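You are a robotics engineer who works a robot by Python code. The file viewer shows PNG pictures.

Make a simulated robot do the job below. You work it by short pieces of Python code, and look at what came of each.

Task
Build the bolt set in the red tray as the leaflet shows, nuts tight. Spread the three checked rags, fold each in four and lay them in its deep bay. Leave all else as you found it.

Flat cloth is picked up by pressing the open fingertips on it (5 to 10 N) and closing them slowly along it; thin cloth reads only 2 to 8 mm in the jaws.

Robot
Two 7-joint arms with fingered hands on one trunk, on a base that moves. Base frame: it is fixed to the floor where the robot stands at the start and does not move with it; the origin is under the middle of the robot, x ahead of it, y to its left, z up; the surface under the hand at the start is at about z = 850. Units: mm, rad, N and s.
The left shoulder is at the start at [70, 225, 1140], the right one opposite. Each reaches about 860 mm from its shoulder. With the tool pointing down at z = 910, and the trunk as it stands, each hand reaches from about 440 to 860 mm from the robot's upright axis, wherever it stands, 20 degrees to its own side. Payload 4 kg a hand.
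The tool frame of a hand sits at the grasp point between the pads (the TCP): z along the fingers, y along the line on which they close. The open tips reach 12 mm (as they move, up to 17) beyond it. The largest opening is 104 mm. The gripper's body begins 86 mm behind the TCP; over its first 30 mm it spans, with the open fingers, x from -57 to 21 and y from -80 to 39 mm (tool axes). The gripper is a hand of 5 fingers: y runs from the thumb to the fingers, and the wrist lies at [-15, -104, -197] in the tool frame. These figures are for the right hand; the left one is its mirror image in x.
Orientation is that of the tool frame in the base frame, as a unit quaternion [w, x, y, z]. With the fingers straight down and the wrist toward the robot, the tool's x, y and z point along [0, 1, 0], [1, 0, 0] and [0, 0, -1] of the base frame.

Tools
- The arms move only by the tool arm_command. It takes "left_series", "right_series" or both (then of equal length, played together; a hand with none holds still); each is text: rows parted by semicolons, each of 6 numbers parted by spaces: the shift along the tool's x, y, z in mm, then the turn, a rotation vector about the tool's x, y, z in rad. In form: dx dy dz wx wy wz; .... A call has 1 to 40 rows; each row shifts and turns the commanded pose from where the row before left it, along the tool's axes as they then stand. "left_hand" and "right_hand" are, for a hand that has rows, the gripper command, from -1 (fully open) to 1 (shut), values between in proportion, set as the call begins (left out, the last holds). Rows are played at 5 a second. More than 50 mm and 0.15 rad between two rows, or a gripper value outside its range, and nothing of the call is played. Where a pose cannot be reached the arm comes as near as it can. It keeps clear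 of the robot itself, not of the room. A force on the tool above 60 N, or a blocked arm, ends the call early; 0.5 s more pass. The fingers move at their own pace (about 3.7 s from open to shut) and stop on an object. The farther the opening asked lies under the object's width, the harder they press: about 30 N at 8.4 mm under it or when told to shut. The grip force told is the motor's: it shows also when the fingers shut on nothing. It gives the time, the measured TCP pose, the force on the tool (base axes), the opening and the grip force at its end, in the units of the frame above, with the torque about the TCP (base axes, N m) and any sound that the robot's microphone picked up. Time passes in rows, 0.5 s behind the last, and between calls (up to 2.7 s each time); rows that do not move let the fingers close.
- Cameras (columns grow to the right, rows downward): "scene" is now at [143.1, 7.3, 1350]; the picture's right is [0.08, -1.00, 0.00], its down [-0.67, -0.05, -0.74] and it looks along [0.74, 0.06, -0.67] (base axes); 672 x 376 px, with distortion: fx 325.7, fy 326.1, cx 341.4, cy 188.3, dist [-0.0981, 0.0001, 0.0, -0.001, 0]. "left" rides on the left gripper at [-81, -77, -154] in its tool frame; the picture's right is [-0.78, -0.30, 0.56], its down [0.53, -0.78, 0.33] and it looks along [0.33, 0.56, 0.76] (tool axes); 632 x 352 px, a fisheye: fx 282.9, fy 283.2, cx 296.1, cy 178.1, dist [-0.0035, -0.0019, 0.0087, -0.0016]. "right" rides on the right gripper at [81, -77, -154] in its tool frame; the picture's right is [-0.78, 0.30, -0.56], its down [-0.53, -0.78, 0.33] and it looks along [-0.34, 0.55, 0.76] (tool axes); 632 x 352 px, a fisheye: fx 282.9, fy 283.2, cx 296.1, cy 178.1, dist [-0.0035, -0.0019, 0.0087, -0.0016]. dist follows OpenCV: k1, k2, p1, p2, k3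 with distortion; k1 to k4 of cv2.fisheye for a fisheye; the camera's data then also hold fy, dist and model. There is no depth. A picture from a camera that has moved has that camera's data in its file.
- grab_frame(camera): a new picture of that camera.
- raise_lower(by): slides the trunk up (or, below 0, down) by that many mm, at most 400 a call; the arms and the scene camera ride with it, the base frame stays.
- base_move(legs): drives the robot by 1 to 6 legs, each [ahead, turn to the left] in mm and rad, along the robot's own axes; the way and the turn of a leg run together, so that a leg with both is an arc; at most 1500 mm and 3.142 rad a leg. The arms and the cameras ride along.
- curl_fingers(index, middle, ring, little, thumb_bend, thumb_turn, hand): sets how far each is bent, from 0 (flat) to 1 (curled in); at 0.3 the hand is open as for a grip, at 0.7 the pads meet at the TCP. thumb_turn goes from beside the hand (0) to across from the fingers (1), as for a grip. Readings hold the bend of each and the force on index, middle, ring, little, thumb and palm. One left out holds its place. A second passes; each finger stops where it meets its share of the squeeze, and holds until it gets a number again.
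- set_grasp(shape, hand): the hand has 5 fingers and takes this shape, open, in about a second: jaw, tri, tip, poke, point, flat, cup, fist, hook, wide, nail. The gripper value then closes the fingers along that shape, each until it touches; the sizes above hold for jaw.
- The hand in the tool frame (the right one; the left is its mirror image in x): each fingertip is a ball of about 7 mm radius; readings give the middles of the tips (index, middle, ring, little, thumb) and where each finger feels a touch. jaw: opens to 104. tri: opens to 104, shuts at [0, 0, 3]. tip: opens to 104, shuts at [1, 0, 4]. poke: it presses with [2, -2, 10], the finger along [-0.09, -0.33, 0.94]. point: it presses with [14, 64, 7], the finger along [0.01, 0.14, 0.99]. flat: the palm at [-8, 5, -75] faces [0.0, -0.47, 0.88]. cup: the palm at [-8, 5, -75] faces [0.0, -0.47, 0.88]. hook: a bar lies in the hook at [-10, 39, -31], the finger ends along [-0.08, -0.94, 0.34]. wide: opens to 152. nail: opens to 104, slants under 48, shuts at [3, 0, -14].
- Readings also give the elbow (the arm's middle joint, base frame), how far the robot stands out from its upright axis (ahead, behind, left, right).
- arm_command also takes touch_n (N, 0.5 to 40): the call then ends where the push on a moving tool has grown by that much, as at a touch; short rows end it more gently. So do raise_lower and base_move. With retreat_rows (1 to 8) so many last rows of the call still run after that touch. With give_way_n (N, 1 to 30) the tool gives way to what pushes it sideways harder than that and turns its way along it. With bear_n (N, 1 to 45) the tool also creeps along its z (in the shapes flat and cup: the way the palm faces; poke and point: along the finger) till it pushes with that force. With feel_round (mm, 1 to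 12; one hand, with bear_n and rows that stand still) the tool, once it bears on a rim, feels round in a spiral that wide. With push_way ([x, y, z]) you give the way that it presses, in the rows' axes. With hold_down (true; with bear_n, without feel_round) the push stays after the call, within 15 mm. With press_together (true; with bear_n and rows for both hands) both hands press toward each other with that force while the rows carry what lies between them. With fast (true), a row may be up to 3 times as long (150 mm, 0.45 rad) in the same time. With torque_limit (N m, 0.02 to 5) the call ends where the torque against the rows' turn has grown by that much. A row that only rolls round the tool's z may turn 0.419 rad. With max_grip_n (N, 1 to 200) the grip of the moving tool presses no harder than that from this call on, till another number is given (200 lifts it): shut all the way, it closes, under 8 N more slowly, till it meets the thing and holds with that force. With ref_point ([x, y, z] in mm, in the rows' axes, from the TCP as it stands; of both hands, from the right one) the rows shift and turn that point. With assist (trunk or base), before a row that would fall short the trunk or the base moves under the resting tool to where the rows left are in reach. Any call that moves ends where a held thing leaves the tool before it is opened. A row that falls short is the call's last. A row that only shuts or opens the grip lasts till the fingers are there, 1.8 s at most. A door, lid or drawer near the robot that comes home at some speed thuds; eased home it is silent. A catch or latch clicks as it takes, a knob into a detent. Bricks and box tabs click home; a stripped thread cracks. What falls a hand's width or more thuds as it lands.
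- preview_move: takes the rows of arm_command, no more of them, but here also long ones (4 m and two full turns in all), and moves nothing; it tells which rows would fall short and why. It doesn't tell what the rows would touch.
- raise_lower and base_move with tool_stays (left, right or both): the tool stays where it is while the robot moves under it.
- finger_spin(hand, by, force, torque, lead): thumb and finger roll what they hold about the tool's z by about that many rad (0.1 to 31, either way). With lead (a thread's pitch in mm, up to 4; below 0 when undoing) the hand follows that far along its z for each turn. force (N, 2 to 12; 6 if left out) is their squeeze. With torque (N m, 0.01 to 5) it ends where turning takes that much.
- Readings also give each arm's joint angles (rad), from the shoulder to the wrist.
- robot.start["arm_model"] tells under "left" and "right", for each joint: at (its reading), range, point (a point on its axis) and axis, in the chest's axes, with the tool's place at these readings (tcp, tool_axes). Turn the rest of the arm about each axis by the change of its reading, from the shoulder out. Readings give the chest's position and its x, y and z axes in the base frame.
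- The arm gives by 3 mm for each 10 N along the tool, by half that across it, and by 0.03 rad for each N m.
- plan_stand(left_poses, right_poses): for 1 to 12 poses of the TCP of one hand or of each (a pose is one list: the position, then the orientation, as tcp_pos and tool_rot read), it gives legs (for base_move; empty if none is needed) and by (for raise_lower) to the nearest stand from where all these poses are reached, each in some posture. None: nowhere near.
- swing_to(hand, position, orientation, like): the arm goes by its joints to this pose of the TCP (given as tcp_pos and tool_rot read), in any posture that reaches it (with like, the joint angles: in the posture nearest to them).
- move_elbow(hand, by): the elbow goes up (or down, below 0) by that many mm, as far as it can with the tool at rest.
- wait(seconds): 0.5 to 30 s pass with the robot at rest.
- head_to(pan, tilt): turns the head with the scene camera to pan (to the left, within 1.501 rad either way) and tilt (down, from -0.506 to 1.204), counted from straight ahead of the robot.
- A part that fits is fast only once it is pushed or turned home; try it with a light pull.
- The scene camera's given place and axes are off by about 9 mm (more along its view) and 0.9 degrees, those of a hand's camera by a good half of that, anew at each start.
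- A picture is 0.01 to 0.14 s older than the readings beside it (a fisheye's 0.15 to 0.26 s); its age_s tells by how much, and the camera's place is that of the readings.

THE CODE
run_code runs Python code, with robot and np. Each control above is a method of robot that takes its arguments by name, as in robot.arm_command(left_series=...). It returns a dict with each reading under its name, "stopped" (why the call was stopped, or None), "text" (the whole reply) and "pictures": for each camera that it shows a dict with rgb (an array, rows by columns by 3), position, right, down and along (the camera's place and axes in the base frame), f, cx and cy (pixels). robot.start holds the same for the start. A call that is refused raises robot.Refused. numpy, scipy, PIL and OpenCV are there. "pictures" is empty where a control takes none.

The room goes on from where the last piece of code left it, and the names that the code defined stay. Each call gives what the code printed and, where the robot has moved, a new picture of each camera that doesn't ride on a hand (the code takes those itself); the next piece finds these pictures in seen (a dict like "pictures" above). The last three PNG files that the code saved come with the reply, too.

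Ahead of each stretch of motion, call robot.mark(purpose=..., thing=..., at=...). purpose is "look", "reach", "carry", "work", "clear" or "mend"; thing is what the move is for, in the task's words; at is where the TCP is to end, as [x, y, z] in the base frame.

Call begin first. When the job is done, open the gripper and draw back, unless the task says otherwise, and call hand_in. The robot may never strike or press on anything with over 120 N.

Request:
begin()

```text
The code runs in /workdir/runs/start0.
time: 0.0
left_tcp_pos: [501.0, 178.2, 1021.3]
left_tool_rot: [0.0, 0.707, 0.707, -0.001]
left_force: [0.0, 0.0, 0.0]
left_torque: [0.0, 0.0, 0.0]
left_finger_gap: 103.7
left_grasp_force: 0.1
left_shape: jaw
left_bend: [0.3, 0.3, 0.3, 0.3, 0.3, 0.97]
left_finger forces: [0.1, 0.0, 0.0, 0.0, 0.1, 0.0]
left_fingertips: [[-6.2, 57.4, 2.9], [11.5, 58.8, 4.3], [27.2, 59.7, 0.2], [42.6, 57.0, -19.2], [0.5, -58.4, 1.6]]
left_joint angles: [1.375, 0.864, -1.063, 2.159, 1.047, -1.696, 1.126]
left_elbow: [295.0, 465.0, 1106.0]
right_tcp_pos: [445.9, -246.4, 1088.0]
right_tool_rot: [0.0, 0.708, 0.706, 0.001]
right_force: [0.0, 0.0, 0.0]
right_torque: [0.0, 0.0, 0.0]
right_finger_gap: 103.7
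right_grasp_force: 0.0
right_shape: jaw
right_bend: [0.3, 0.3, 0.3, 0.3, 0.3, 0.97]
right_finger forces: [0.0, 0.1, 0.0, 0.1, 0.1, 0.1]
right_fingertips: [[6.2, 58.1, 3.2], [-10.9, 59.4, 4.2], [-28.1, 59.4, 0.3], [-43.0, 57.3, -19.0], [0.1, -58.9, 1.5]]
right_joint angles: [1.576, 1.133, -1.012, 2.26, 1.347, -1.705, 1.04]
right_elbow: [225.0, -517.0, 1151.0]
trunk travel left (down, up): [-635.0, 305.0]
robot x, y, heading: [-1.7, 3.5, 0.001]
stands out: [580.0, 270.0, 540.0, 590.0]
chest position: [0.2, -0.0, 1140.1]
chest axes: [[1.0, 0.0, -0.0002], [0.0, 1.0, 0.0], [0.0002, 0.0, 1.0]]
head pan, tilt: [0.079, 0.731]
at 0 s; pictures: scene
```

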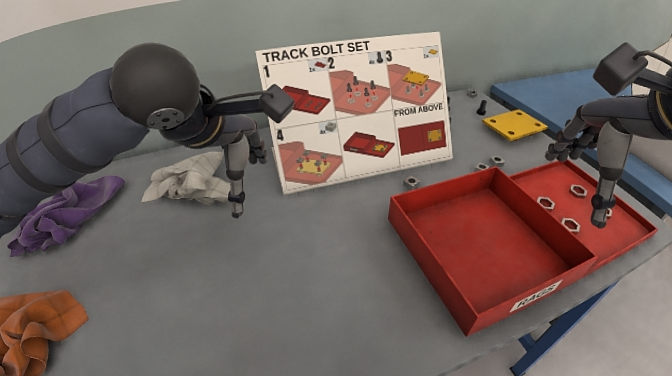

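```python
import numpy as np, cv2, json
from PIL import Image
print(robot.start.keys())
print(robot.start['arm_model'])
print([m for m in dir(robot) if not m.startswith('_')])
def save(p,name,scale=2,crop=None):
    a=p['rgb'] if isinstance(p,dict) else p
    if crop: a=a[crop[1]:crop[3],crop[0]:crop[2]]
    Image.fromarray(a).resize((int(a.shape[1]*scale),int(a.shape[0]*scale)),Image.LANCZOS).save(name)
r=robot.grab_frame(camera='scene'); print(r.keys(), r['text'])
s0=r['pictures']['scene']; print({k:v for k,v in s0.items() if k!='rgb'})
save(s0,'s0.png',3)
l0=robot.grab_frame(camera='left')['pictures']['left']; save(l0,'l0.png',2.5)
r0=robot.grab_frame(camera='right')['pictures']['right']; save(r0,'r0.png',2.5)
print({k:v for k,v in r0.items() if k!='rgb'})
```

```text
dict_keys(['stopped', 'text', 'time', 'left_tcp_pos', 'left_tool_rot', 'left_force', 'left_torque', 'left_finger_gap', 'left_grasp_force', 'left_shape', 'left_bend', 'left_finger forces', 'left_fingertips', 'left_joint angles', 'left_elbow', 'right_tcp_pos', 'right_tool_rot', 'right_force', 'right_torque', 'right_finger_gap', 'right_grasp_force', 'right_shape', 'right_bend', 'right_finger forces', 'right_fingertips', 'right_joint angles', 'right_elbow', 'trunk travel left (down, up)', 'robot x, y, heading', 'stands out', 'chest position', 'chest axes', 'head pan, tilt', 'pictures', 'arm_model'])
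{'left': {'at': [1.37619, 0.86394, -1.06343, 2.15984, 1.0479, -1.69681, 1.12556], 'range': [[-1.15192, 2.96706], [-0.40143, 2.56563], [-2.56563, 2.56563], [0.03491, 2.51327], [-2.86234, 2.86234], [-2.00713, 2.00713], [-3.00197, 3.00197]], 'point': [[69.8, 155.0, 0.1], [69.8, 225.0, 0.1], [132.9, 300.3, -12.4], [295.0, 464.6, -34.4], [340.3, 382.2, 3.0], [396.4, 193.7, 78.8], [429.5, 193.6, 34.8]], 'axis': [[0.0, -1.0, 0.0], [0.1933, 0.0, 0.9811], [-0.6371, -0.7605, 0.1255], [0.1936, -0.3156, -0.9289], [-0.2663, 0.8944, -0.3593], [-0.7214, -0.4322, -0.5411], [-0.6007, 0.0018, 0.7995]], 'slides': [False, False, False, False, False, False, False], 'tcp': [500.6, 178.3, -118.6], 'tool_axes': [[-0.0004, 1.0, -0.0025], [1.0, 0.0004, -0.0014], [-0.0014, -0.0025, -1.0]]}, 'right': {'at': [1.57533, 1.13289, -1.01281, 2.26072, 1.34739, -1.70554, 1.04109], 'range': [[-1.15192, 2.96706], [-0.40143, 2.56563], [-2.56563, 2.56563], [0.03491, 2.51327], [-2.86234, 2.86234], [-2.00713, 2.00713], [-3.00197, 3.00197]], 'point': [[69.8, -155.0, 0.1], [69.8, -225.0, 0.1], [111.8, -314.6, 0.3], [225.1, -516.6, 11.4], [273.2, -441.3, 58.9], [340.8, -261.3, 145.2], [373.9, -261.3, 101.4]], 'axis': [[0.0, -1.0, 0.0], [0.0046, 0.0, -1.0], [0.4241, -0.9056, 0.002], [-0.4834, -0.2245, 0.8461], [0.3207, 0.854, 0.4098], [0.6872, -0.5075, 0.5198], [0.6029, -0.0008, -0.7978]], 'slides': [False, False, False, False, False, False, False], 'tcp': [445.5, -246.4, -51.9], 'tool_axes': [[0.0026, 1.0, 0.0009], [1.0, -0.0026, 0.0013], [0.0013, 0.0009, -1.0]]}}
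['Refused', 'start']
dict_keys(['stopped', 'text', 'taken', 'pictures']) taken
{'position': array([ 143.1,    7.3, 1350. ]), 'right': array([ 0.0779, -0.997 ,  0.    ]), 'down': array([-0.6661, -0.052 , -0.7441]), 'along': array([ 0.7418,  0.058 , -0.6681]), 'f': 325.7, 'cx': 341.4, 'cy': 188.3, 'fy': 326.1, 'dist': array([-0.0981,  0.0001,  0.    , -0.001 ,  0.    ]), 'model': 'radial', 'age_s': 0.109}
{'position': array([ 368.7, -165.9, 1242.4]), 'right': array([ 0.2931, -0.7772,  0.5569]), 'down': array([-0.7786, -0.532 , -0.3327]), 'along': array([ 0.5548, -0.336 , -0.7611]), 'f': 282.9, 'cx': 296.1, 'cy': 178.1, 'fy': 283.2, 'dist': array([-0.0035, -0.0019,  0.0087, -0.0016]), 'model': 'fisheye', 'age_s': 0.172}
at 0 s; pictures: l0.png, r0.png
```

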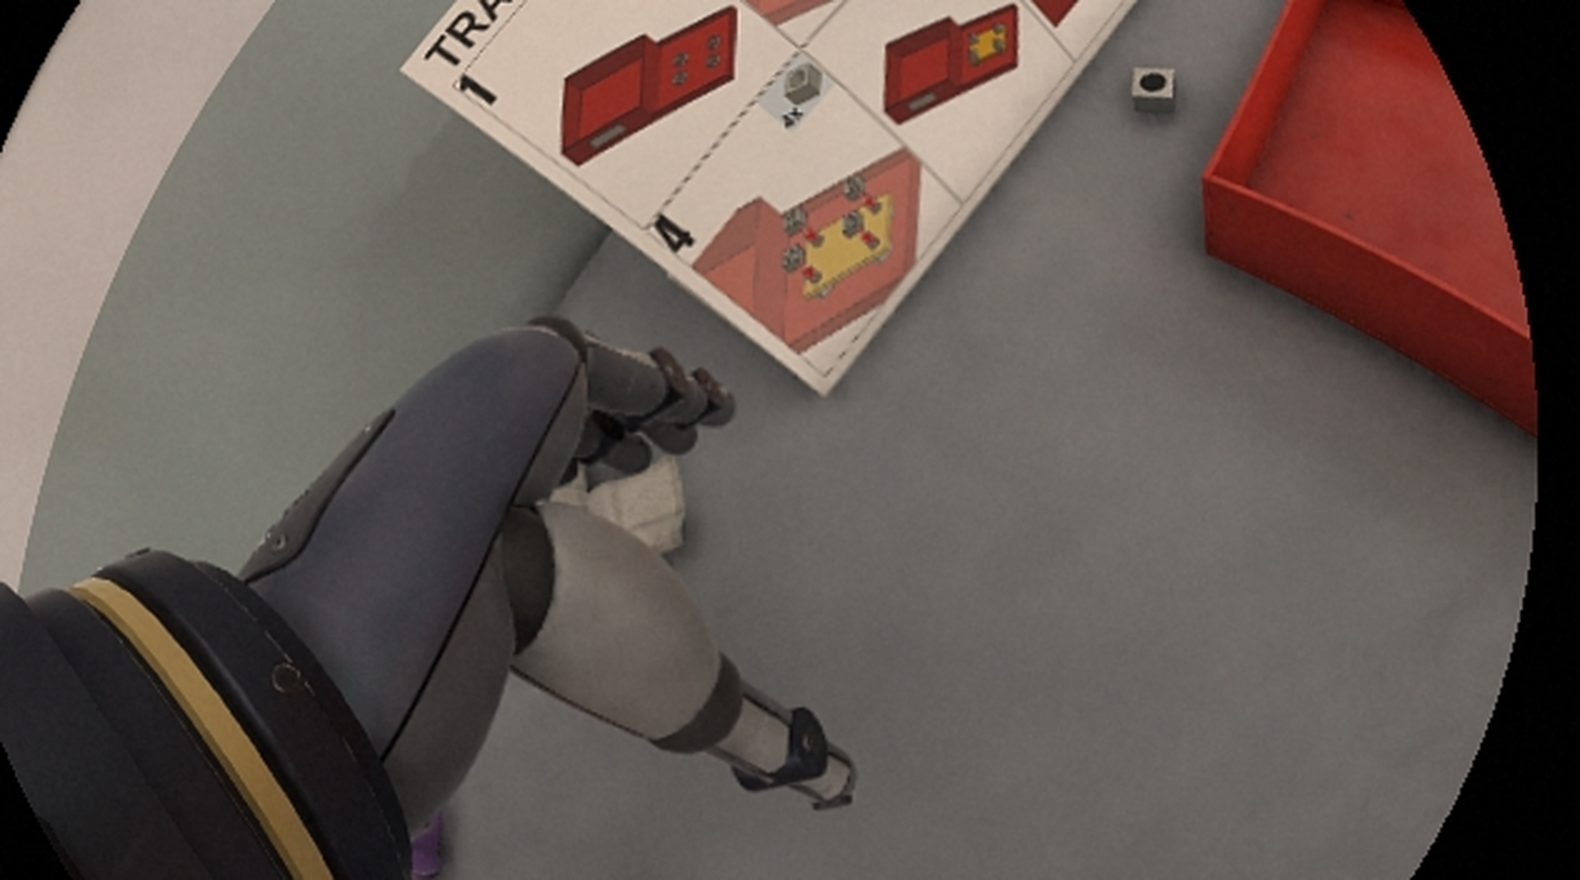

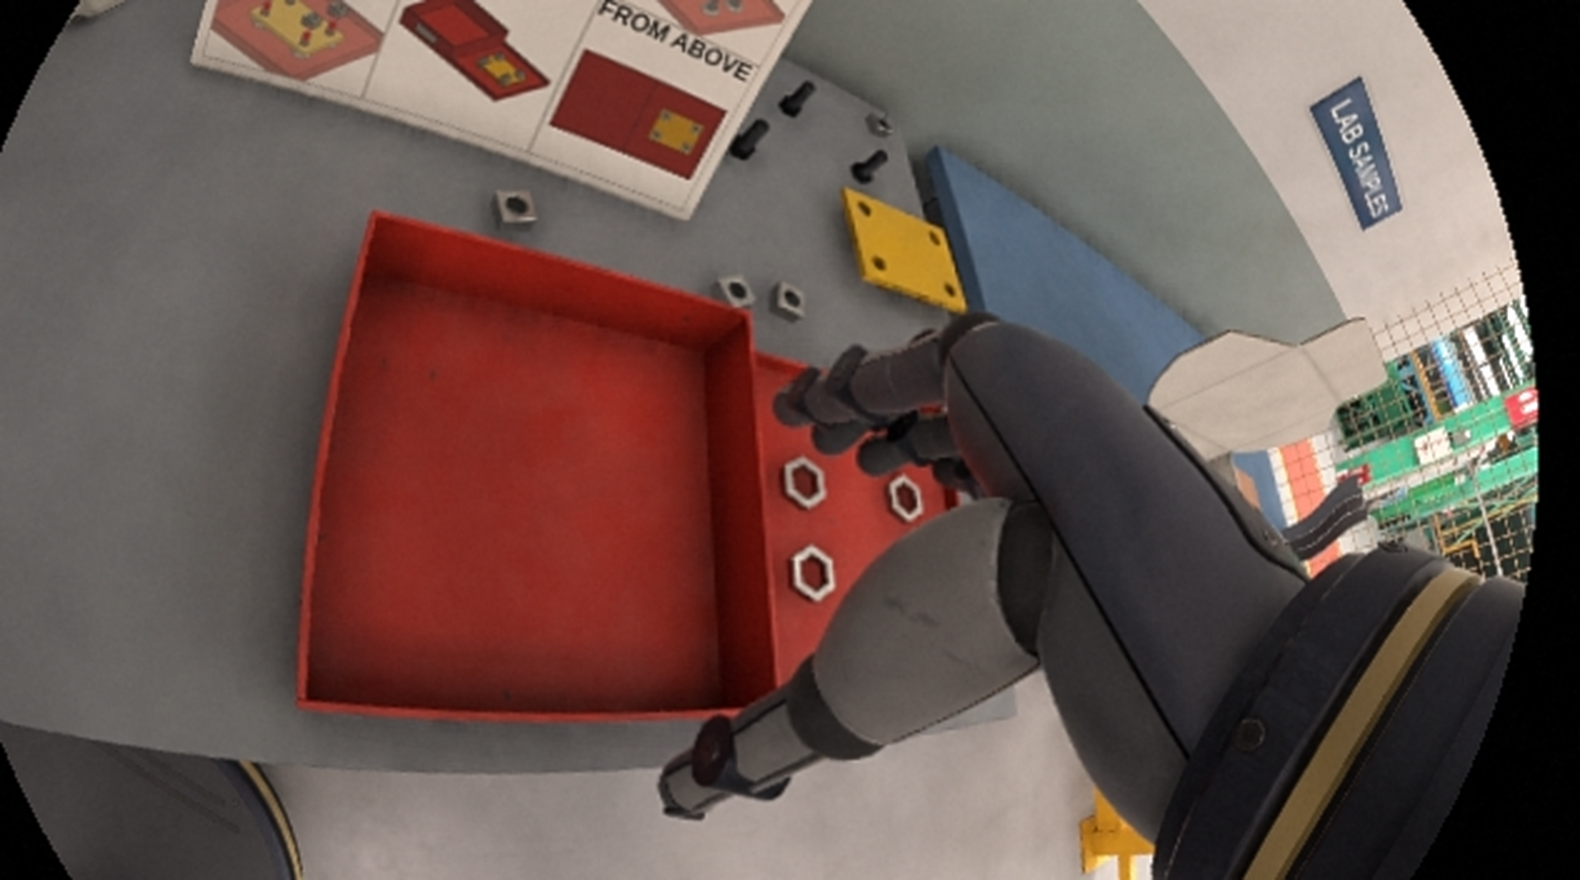

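View /workdir/runs/start0/s0.png

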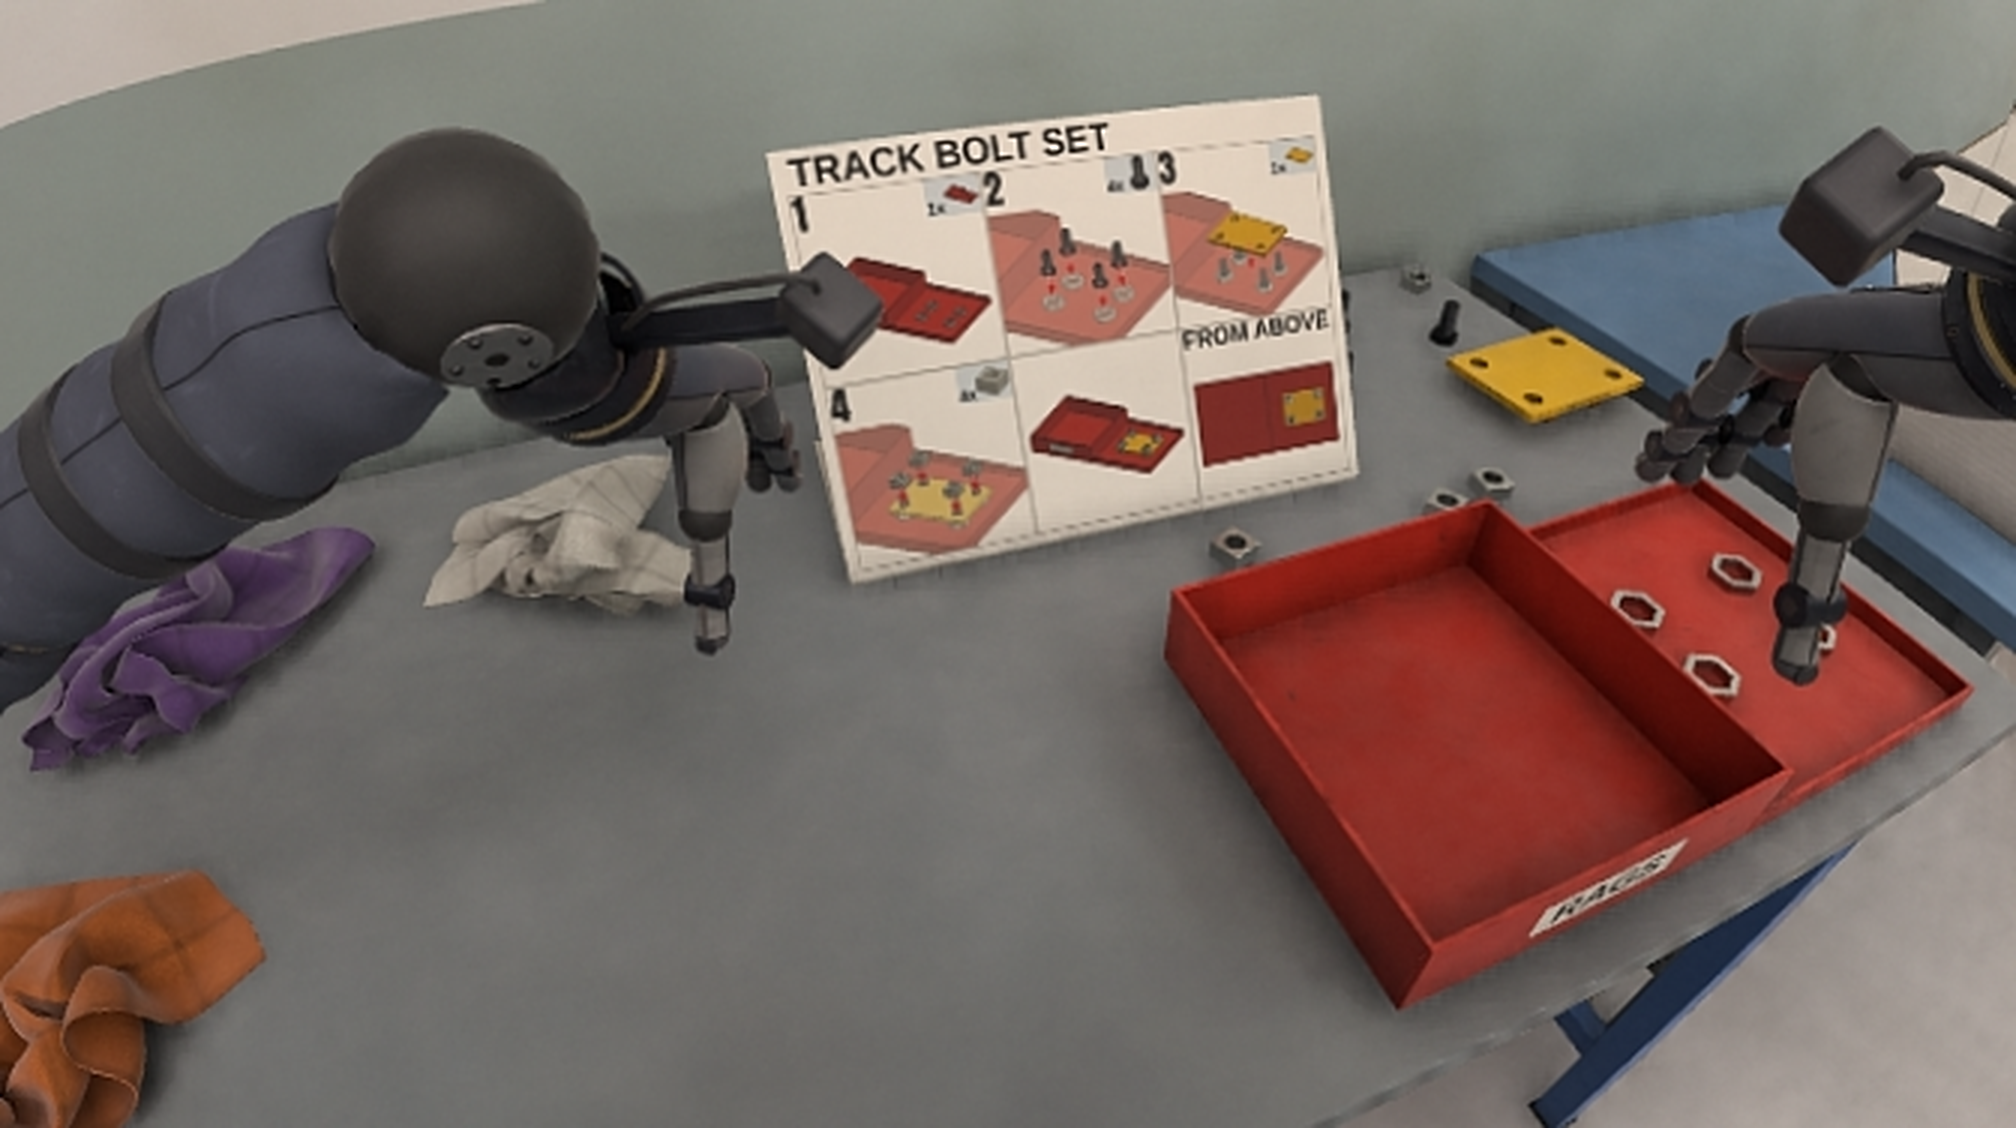

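```python
def avg(cam,n=6):
    ps=[robot.grab_frame(camera=cam)['pictures'][cam] for i in range(n)]
    p=dict(ps[-1]); p['rgb']=np.mean([q['rgb'].astype(float) for q in ps],0).round().astype(np.uint8)
    return p
s0=avg('scene',10)
save(s0,'a.png',7,(245,25,465,200))
save(s0,'b.png',6,(400,70,672,280))
```

```text
at 0 s; pictures: a.png, b.png
```

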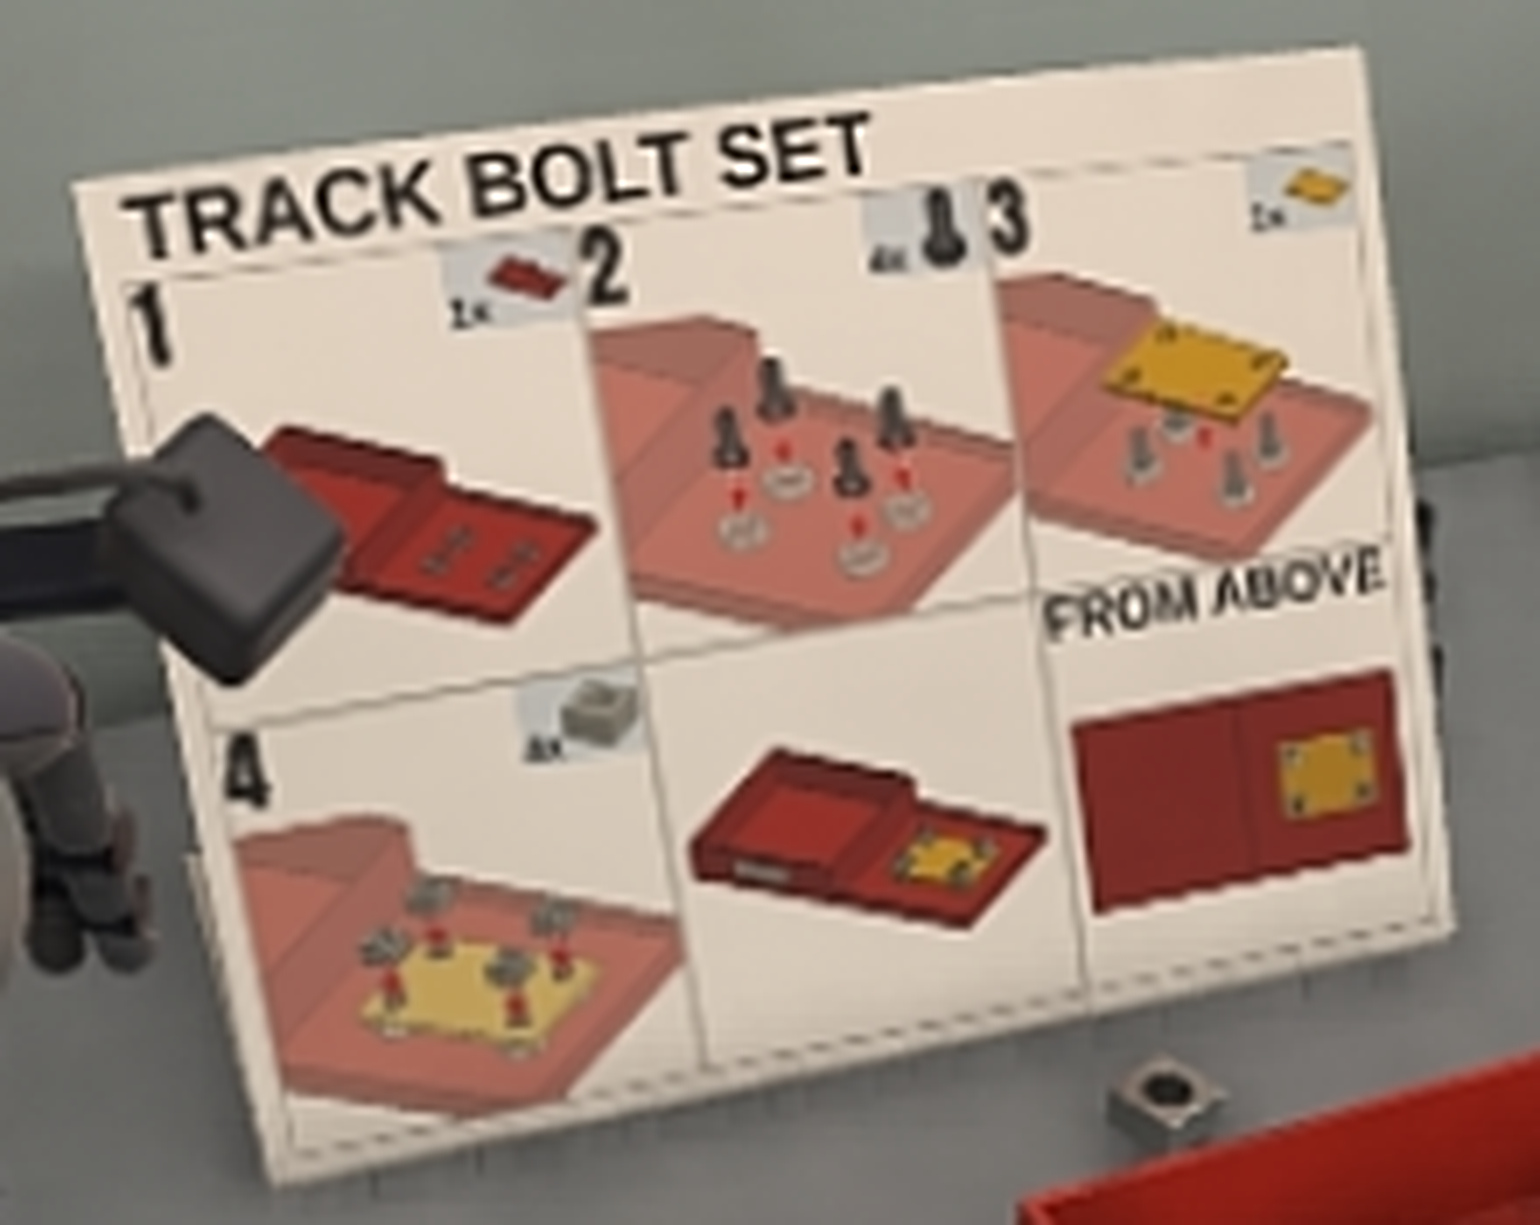

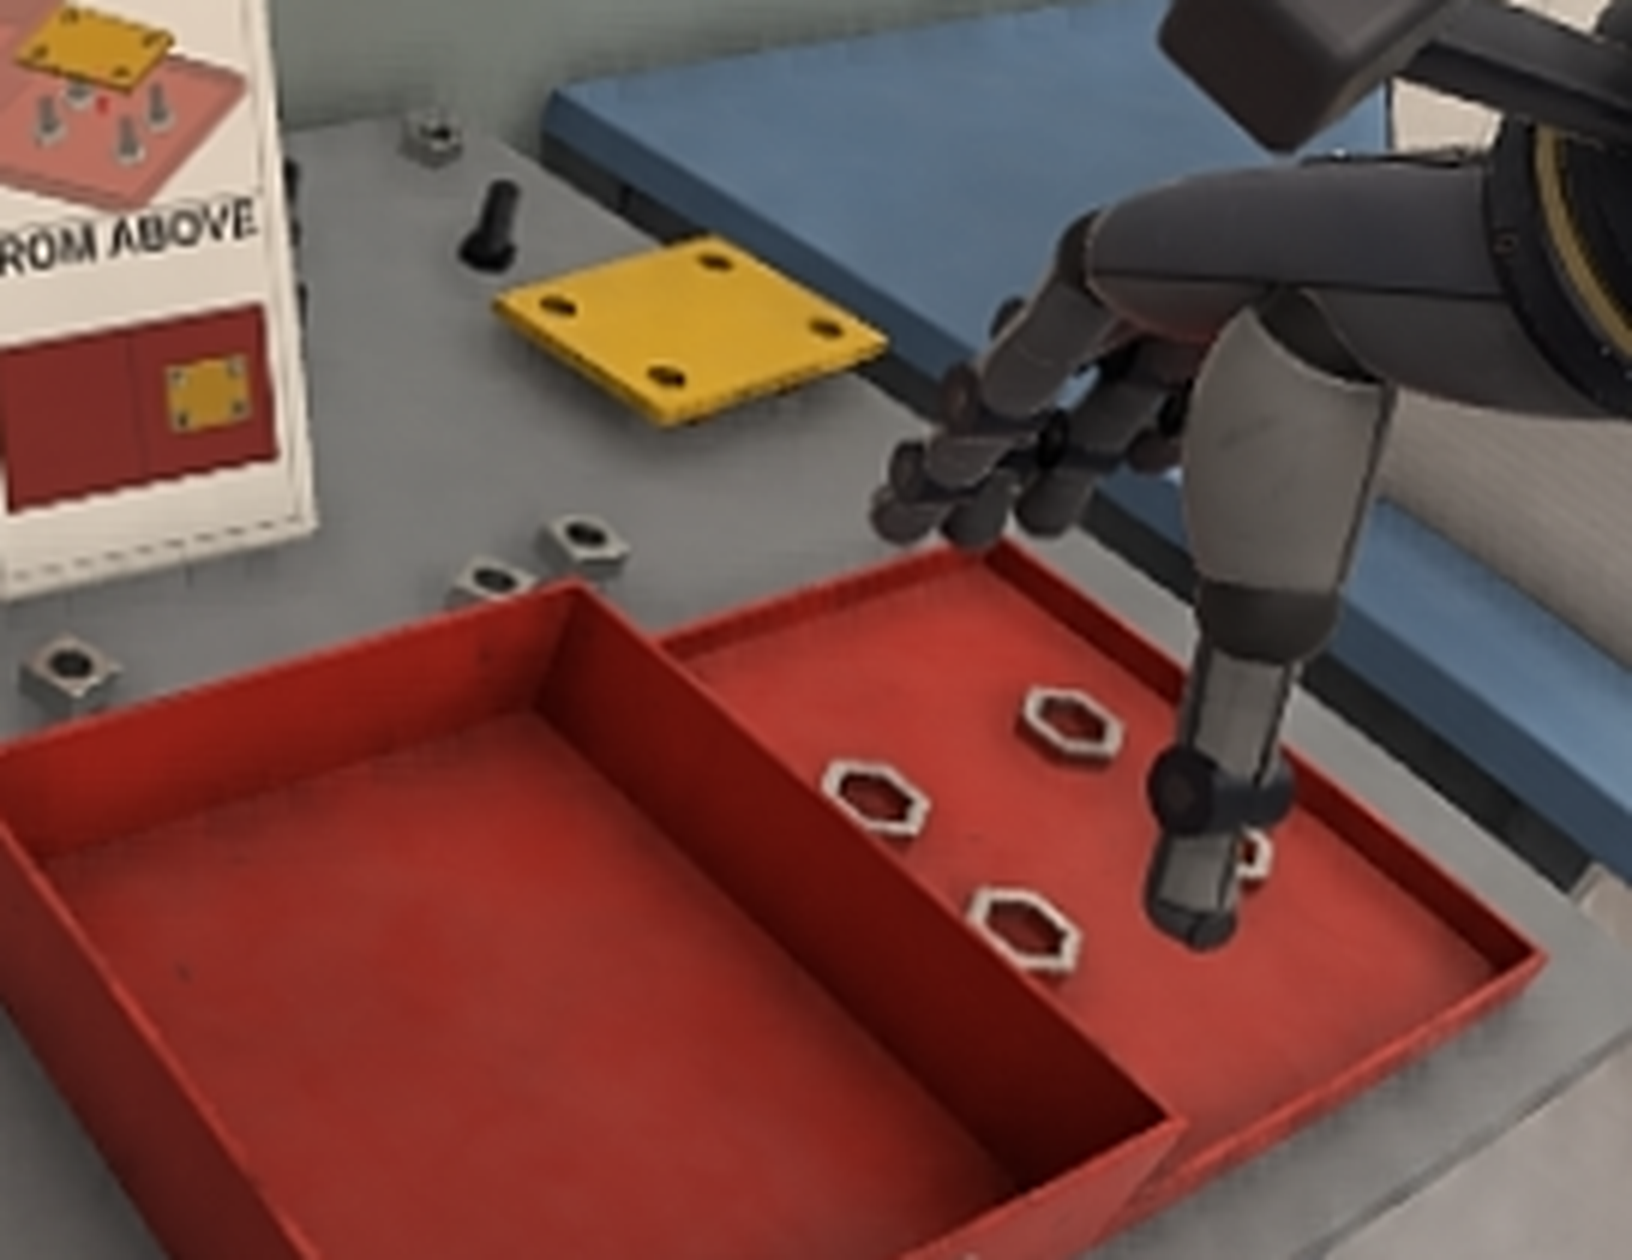

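```python
from scipy.spatial.transform import Rotation as Rot
from scipy.optimize import least_squares
def Kof(p): return np.array([[p['f'],0,p['cx']],[0,p['fy'],p['cy']],[0,0,1.]])
def Rof(p):
    R=np.array([p['right'],p['down'],p['along']],float).T
    u,s,vt=np.linalg.svd(R); return u@vt
def ray(p,uv):
    uv=np.array(uv,float).reshape(-1,1,2)
    if p['model']=='fisheye':
        n=cv2.fisheye.undistortPoints(uv,Kof(p),np.array(p['dist'],float)).reshape(-1,2)
    else:
        n=cv2.undistortPointsIter(uv,Kof(p),np.array(p['dist'],float),None,None,(3,100,1e-9)).reshape(-1,2) if hasattr(cv2,'undistortPointsIter') else cv2.undistortPoints(uv,Kof(p),np.array(p['dist'],float)).reshape(-1,2)
    d=np.c_[n,np.ones(len(n))]@Rof(p).T
    return d/np.linalg.norm(d,axis=1,keepdims=True)
def hit(p,uv,z=850):
    d=ray(p,uv); o=np.array(p['position'],float)
    P=o+d*((z-o[2])/d[:,2:3])
    return P[0] if np.ndim(uv)==1 else P
def proj(p,P):
    one=np.ndim(P)==1
    c=(np.array(P,float).reshape(-1,3)-p['position'])@Rof(p)
    if p['model']=='fisheye':
        rr=np.hypot(c[:,0],c[:,1])+1e-12; th=np.arctan2(rr,c[:,2]); k=p['dist']
        td=th*(1+k[0]*th**2+k[1]*th**4+k[2]*th**6+k[3]*th**8)
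        uv=np.c_[p['f']*td*c[:,0]/rr+p['cx'],p['fy']*td*c[:,1]/rr+p['cy']]
    else:
        x=c[:,0]/c[:,2]; y=c[:,1]/c[:,2]; k1,k2,p1,p2,k3=p['dist']; r2=x*x+y*y
        g=1+k1*r2+k2*r2**2+k3*r2**3
        uv=np.c_[p['f']*(x*g+2*p1*x*y+p2*(r2+2*x*x))+p['cx'],p['fy']*(y*g+p1*(r2+2*y*y)+2*p2*x*y)+p['cy']]
    return uv[0] if one else uv
def tri(obs):
    A=np.zeros((3,3));b=np.zeros(3)
    for p,uv in obs:
        d=ray(p,uv)[0]; M=np.eye(3)-np.outer(d,d); A+=M; b+=M@p['position']
    X=np.linalg.solve(A,b)
    return X,[np.round(proj(p,X)-uv,1) for p,uv in obs]
def px(u,v,scale,crop=(0,0)): return [(u+.5)/scale-.5+crop[0],(v+.5)/scale-.5+crop[1]]
np.set_printoptions(precision=1,suppress=True,linewidth=160)
S=lambda u,v:px(u,v,3); Rr=lambda u,v:px(u,v,2.5)
pairs={'tray FL top':((1172,591),(374,211)),'tray FR top':((1489,501),(750,312)),'tray NL top':((1436,944),(300,706)),
'nutA':((1236,542),(516,205)),'nutB':((1446,501),(738,290)),'nutC':((1492,478),(791,297)),'nutD':((1416,275),(881,122)),
'boltA top':((1452,304),(882,155)),'pl1':((1478,363),(864,208)),'pl2':((1557,341),(935,237)),'pl3':((1613,374),(950,289)),'pl4':((1533,398),(879,262)),
'pk1':((1637,609),(804,482)),'pk2':((1711,674),(813,573)),'pk3':((1736,570),(905,498)),'leaf BL':((851,581),(191,62)),'leaf BR':((1358,472),(689,217))}
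for k,(a,b) in pairs.items():
    print(k,*tri([(s0,S(*a)),(r0,Rr(*b))]))
for k,a in {'table edge1':(1330,1120),'edge2':(1990,740),'back1':(340,485),'back2':(1400,270),'right1':(1470,290),'right2':(2010,690),'white':(560,550),'purple':(180,650),'orange':(100,1000),'leaf TL':(768,153)}.items(): print(k,hit(s0,S(*a)))
print(tri([(s0,S(1236,542)),(l0,Rr(1153,81))]),tri([(s0,S(851,581)),(l0,Rr(825,396))]),tri([(s0,S(768,153)),(l0,Rr(401,69))]))
```

```text
tray FL top [598.5 -52.8 920.3] [array([0.9, 1.8]), array([ 0.3, -2.8])]
tray FR top [ 670.6 -267.1  951.9] [array([1.1, 1.4]), array([-0.1, -2.3])]
tray NL top [ 363.5 -163.   933.4] [array([-1. , -0.7]), array([0.6, 1.4])]
nutA [ 697.9 -107.9  879.5] [array([0.9, 1.9]), array([ 0.4, -2.7])]
nutB [ 740.7 -271.3  895.7] [array([1.2, 1.7]), array([ 0. , -2.6])]
nutC [ 752.7 -305.8  911.2] [array([1.2, 1.7]), array([ 0. , -2.5])]
nutD [1203.  -360.3  860.9] [array([0.1, 3. ]), array([ 1.7, -2.6])]
boltA top [1050.  -351.8  902.6] [array([0.4, 3.1]), array([ 1.6, -2.9])]
pl1 [ 935.9 -347.6  903.3] [array([0.9, 2.8]), array([ 1. , -3.1])]
pl2 [ 965.4 -428.   915.7] [array([0.9, 2.6]), array([ 0.9, -2.9])]
pl3 [ 829.1 -412.4  963.4] [array([1.6, 2.1]), array([ 0.1, -3. ])]
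pl4 [ 843.6 -362.4  927.1] [array([1.4, 2.3]), array([ 0.4, -3.1])]
pk1 [ 605.3 -355.   924.1] [array([-0., -0.]), array([0., 0.])]
pk2 [ 555.7 -385.1  918.8] [array([-1.1, -0.3]), array([0.8, 1. ])]
pk3 [ 625.1 -421.7  945.4] [array([-0.9, -0.2]), array([0.6, 0.8])]
leaf BL [666.8 178.3 847.9] [array([0.7, 2. ]), array([ 0.5, -2.5])]
leaf BR [ 790.8 -215.   881.1] [array([1. , 2.1]), array([ 0.5, -2.8])]
table edge1 [ 310.7 -127.5  850. ]
edge2 [ 565.6 -657.2  850. ]
back1 [758.5 670.6 850. ]
back2 [1263. -357.  850.]
right1 [1219.6 -430.6  850. ]
right2 [ 615.6 -711.7  850. ]
white [688.3 422.2 850. ]
purple [553.2 682.2 850. ]
orange [290.6 544.2 850. ]
leaf TL [1601.3  512.2  850. ]
(array([ 711. , -104.5,  862.4]), [array([-2.1,  3.7]), array([-1. , -6.2])]) (array([624.4, 166.6, 893.9]), [array([-0.7,  0.1]), array([ 0.8, -0.8])]) (array([ 911.7,  272.9, 1086.5]), [array([ 0.2, -0. ]), array([-0.2,  0.3])])
at 0 s; pictures: none, as the robot has not moved
```

```python
robot.mark(purpose='look',thing='the checked rags',at=[501,178,1021])
r=robot.head_to(pan=0.85,tilt=0.8); print(r['text'])
s1=avg('scene'); save(s1,'a.png',3)
```

```text
time: 1.5
left_tcp_pos: [500.9, 178.2, 1021.3]
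left_tool_rot: [0.0, 0.707, 0.707, -0.001]
left_force: [0.0, 0.0, -0.1]
left_torque: [0.01, -0.01, 0.02]
left_finger_gap: 103.7
left_grasp_force: 0.0
left_shape: jaw
left_bend: [0.3, 0.3, 0.3, 0.3, 0.3, 0.97]
left_finger forces: [0.1, 0.0, 0.0, 0.0, 0.0, 0.0]
left_fingertips: [[-6.2, 57.4, 2.9], [11.5, 58.8, 4.3], [27.2, 59.7, 0.2], [42.6, 57.0, -19.2], [0.5, -58.4, 1.6]]
left_joint angles: [1.375, 0.864, -1.063, 2.159, 1.047, -1.696, 1.126]
left_elbow: [295.0, 465.0, 1106.0]
right_tcp_pos: [445.9, -246.4, 1088.0]
right_tool_rot: [0.0, 0.708, 0.706, 0.001]
right_force: [0.0, 0.0, 0.0]
right_torque: [-0.01, 0.01, 0.0]
right_finger_gap: 103.7
right_grasp_force: 0.0
right_shape: jaw
right_bend: [0.3, 0.3, 0.3, 0.3, 0.3, 0.97]
right_finger forces: [0.0, 0.0, 0.1, 0.0, 0.0, 0.1]
right_fingertips: [[6.2, 58.1, 3.2], [-10.9, 59.4, 4.2], [-28.1, 59.4, 0.3], [-43.0, 57.3, -19.0], [0.1, -58.9, 1.5]]
right_joint angles: [1.576, 1.133, -1.012, 2.26, 1.347, -1.705, 1.04]
right_elbow: [225.0, -517.0, 1151.0]
trunk travel left (down, up): [-635.0, 305.0]
robot x, y, heading: [-1.7, 3.5, 0.001]
stands out: [580.0, 270.0, 540.0, 590.0]
chest position: [0.2, -0.0, 1140.1]
chest axes: [[1.0, 0.0, -0.0001], [0.0, 1.0, 0.0], [0.0001, 0.0, 1.0]]
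head pan, tilt: [0.85, 0.799]
at 2 s; pictures: scene
```

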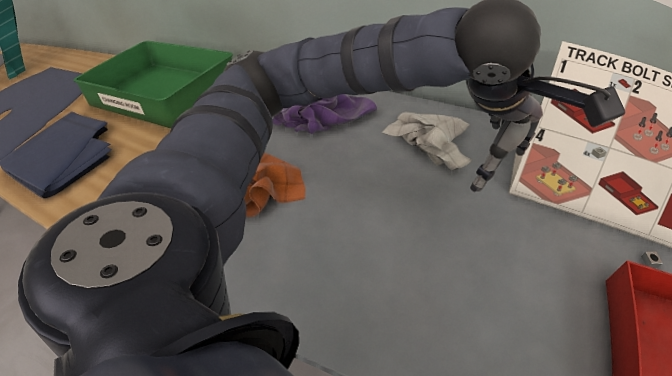

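View /workdir/runs/start0/a.png

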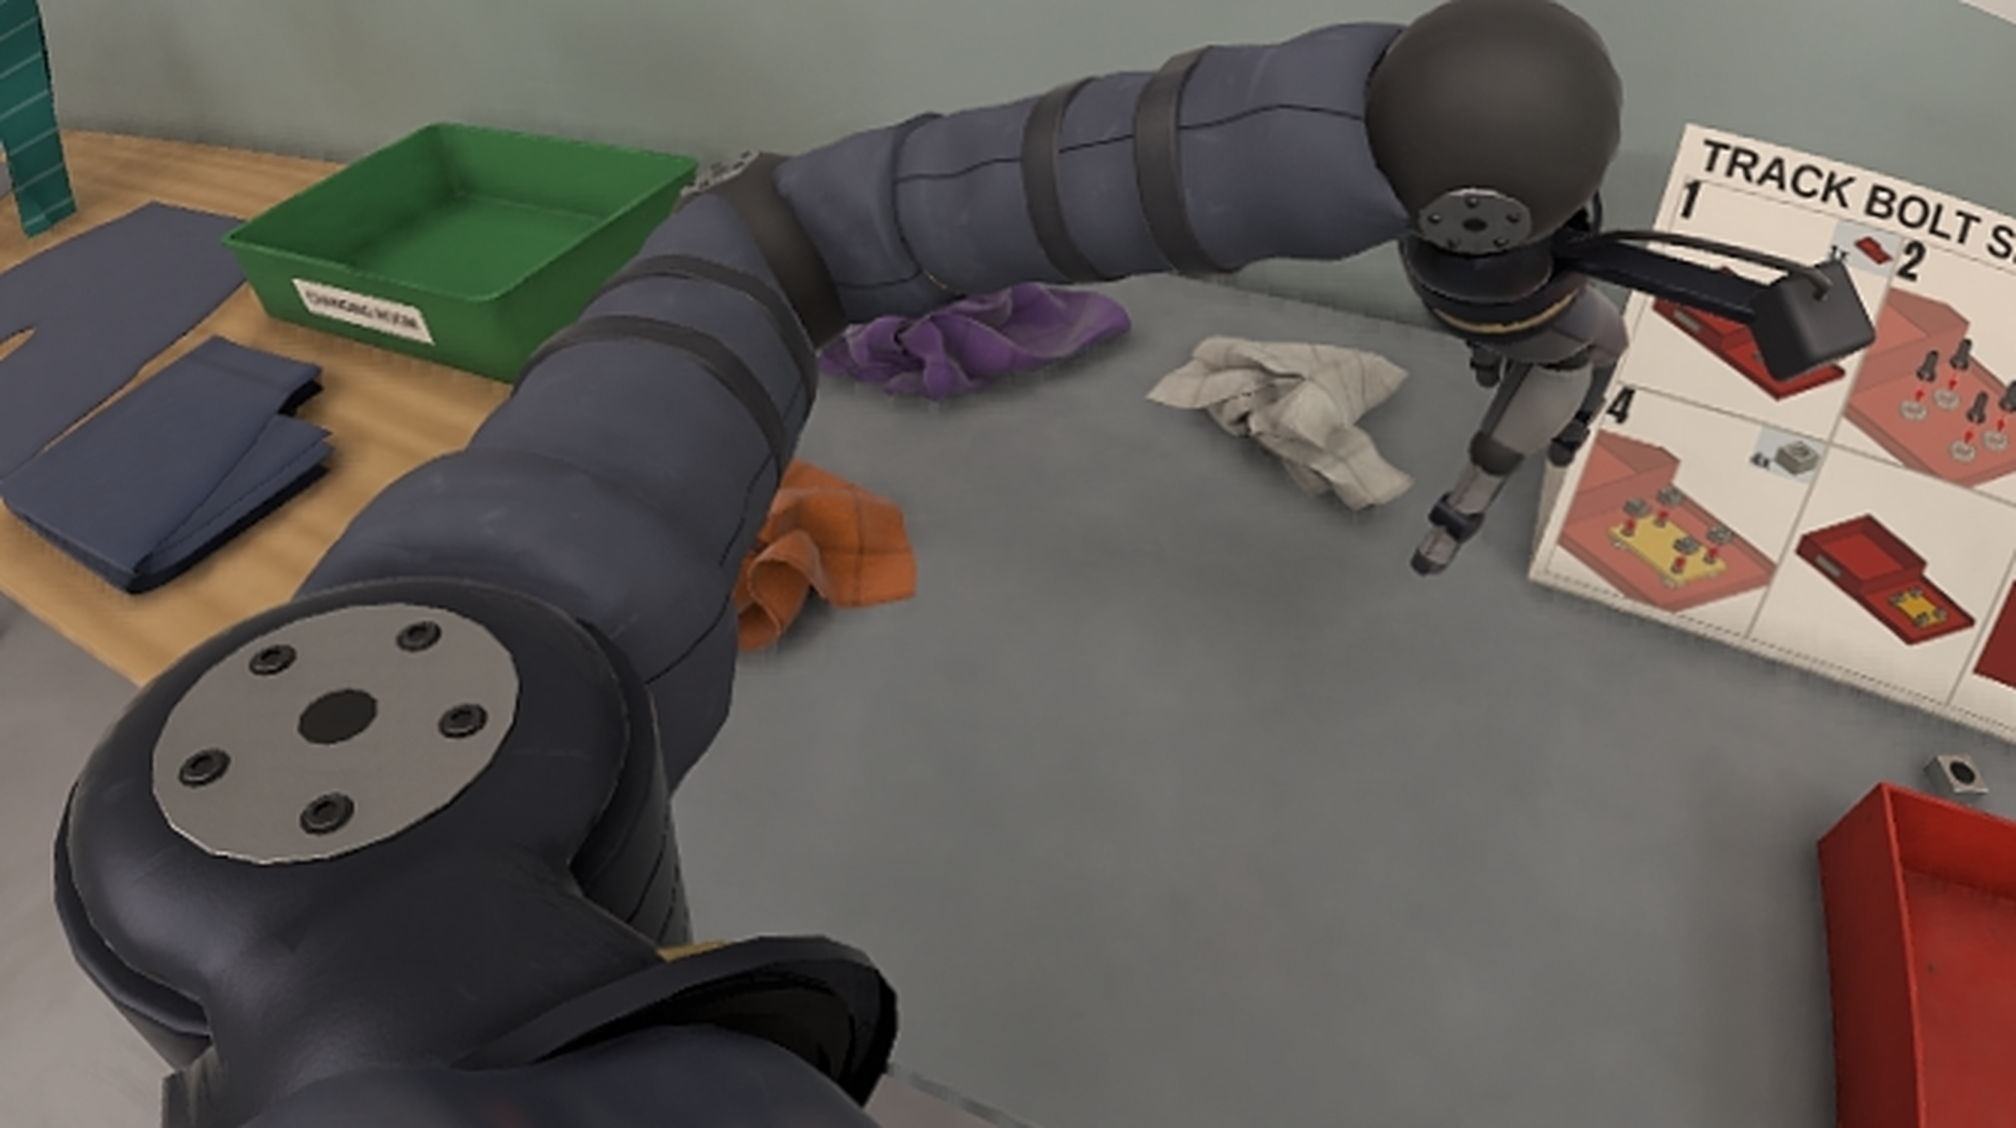

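```python
robot.mark(purpose='look',thing='the red tray and the bolt set',at=[446,-246,1088])
r=robot.head_to(pan=-0.75,tilt=0.9)
s2=avg('scene'); save(s2,'s2.png',3); print(s2['position'])
```

```text
[ 111.3  -56.8 1335.1]
at 4 s; pictures: scene
```

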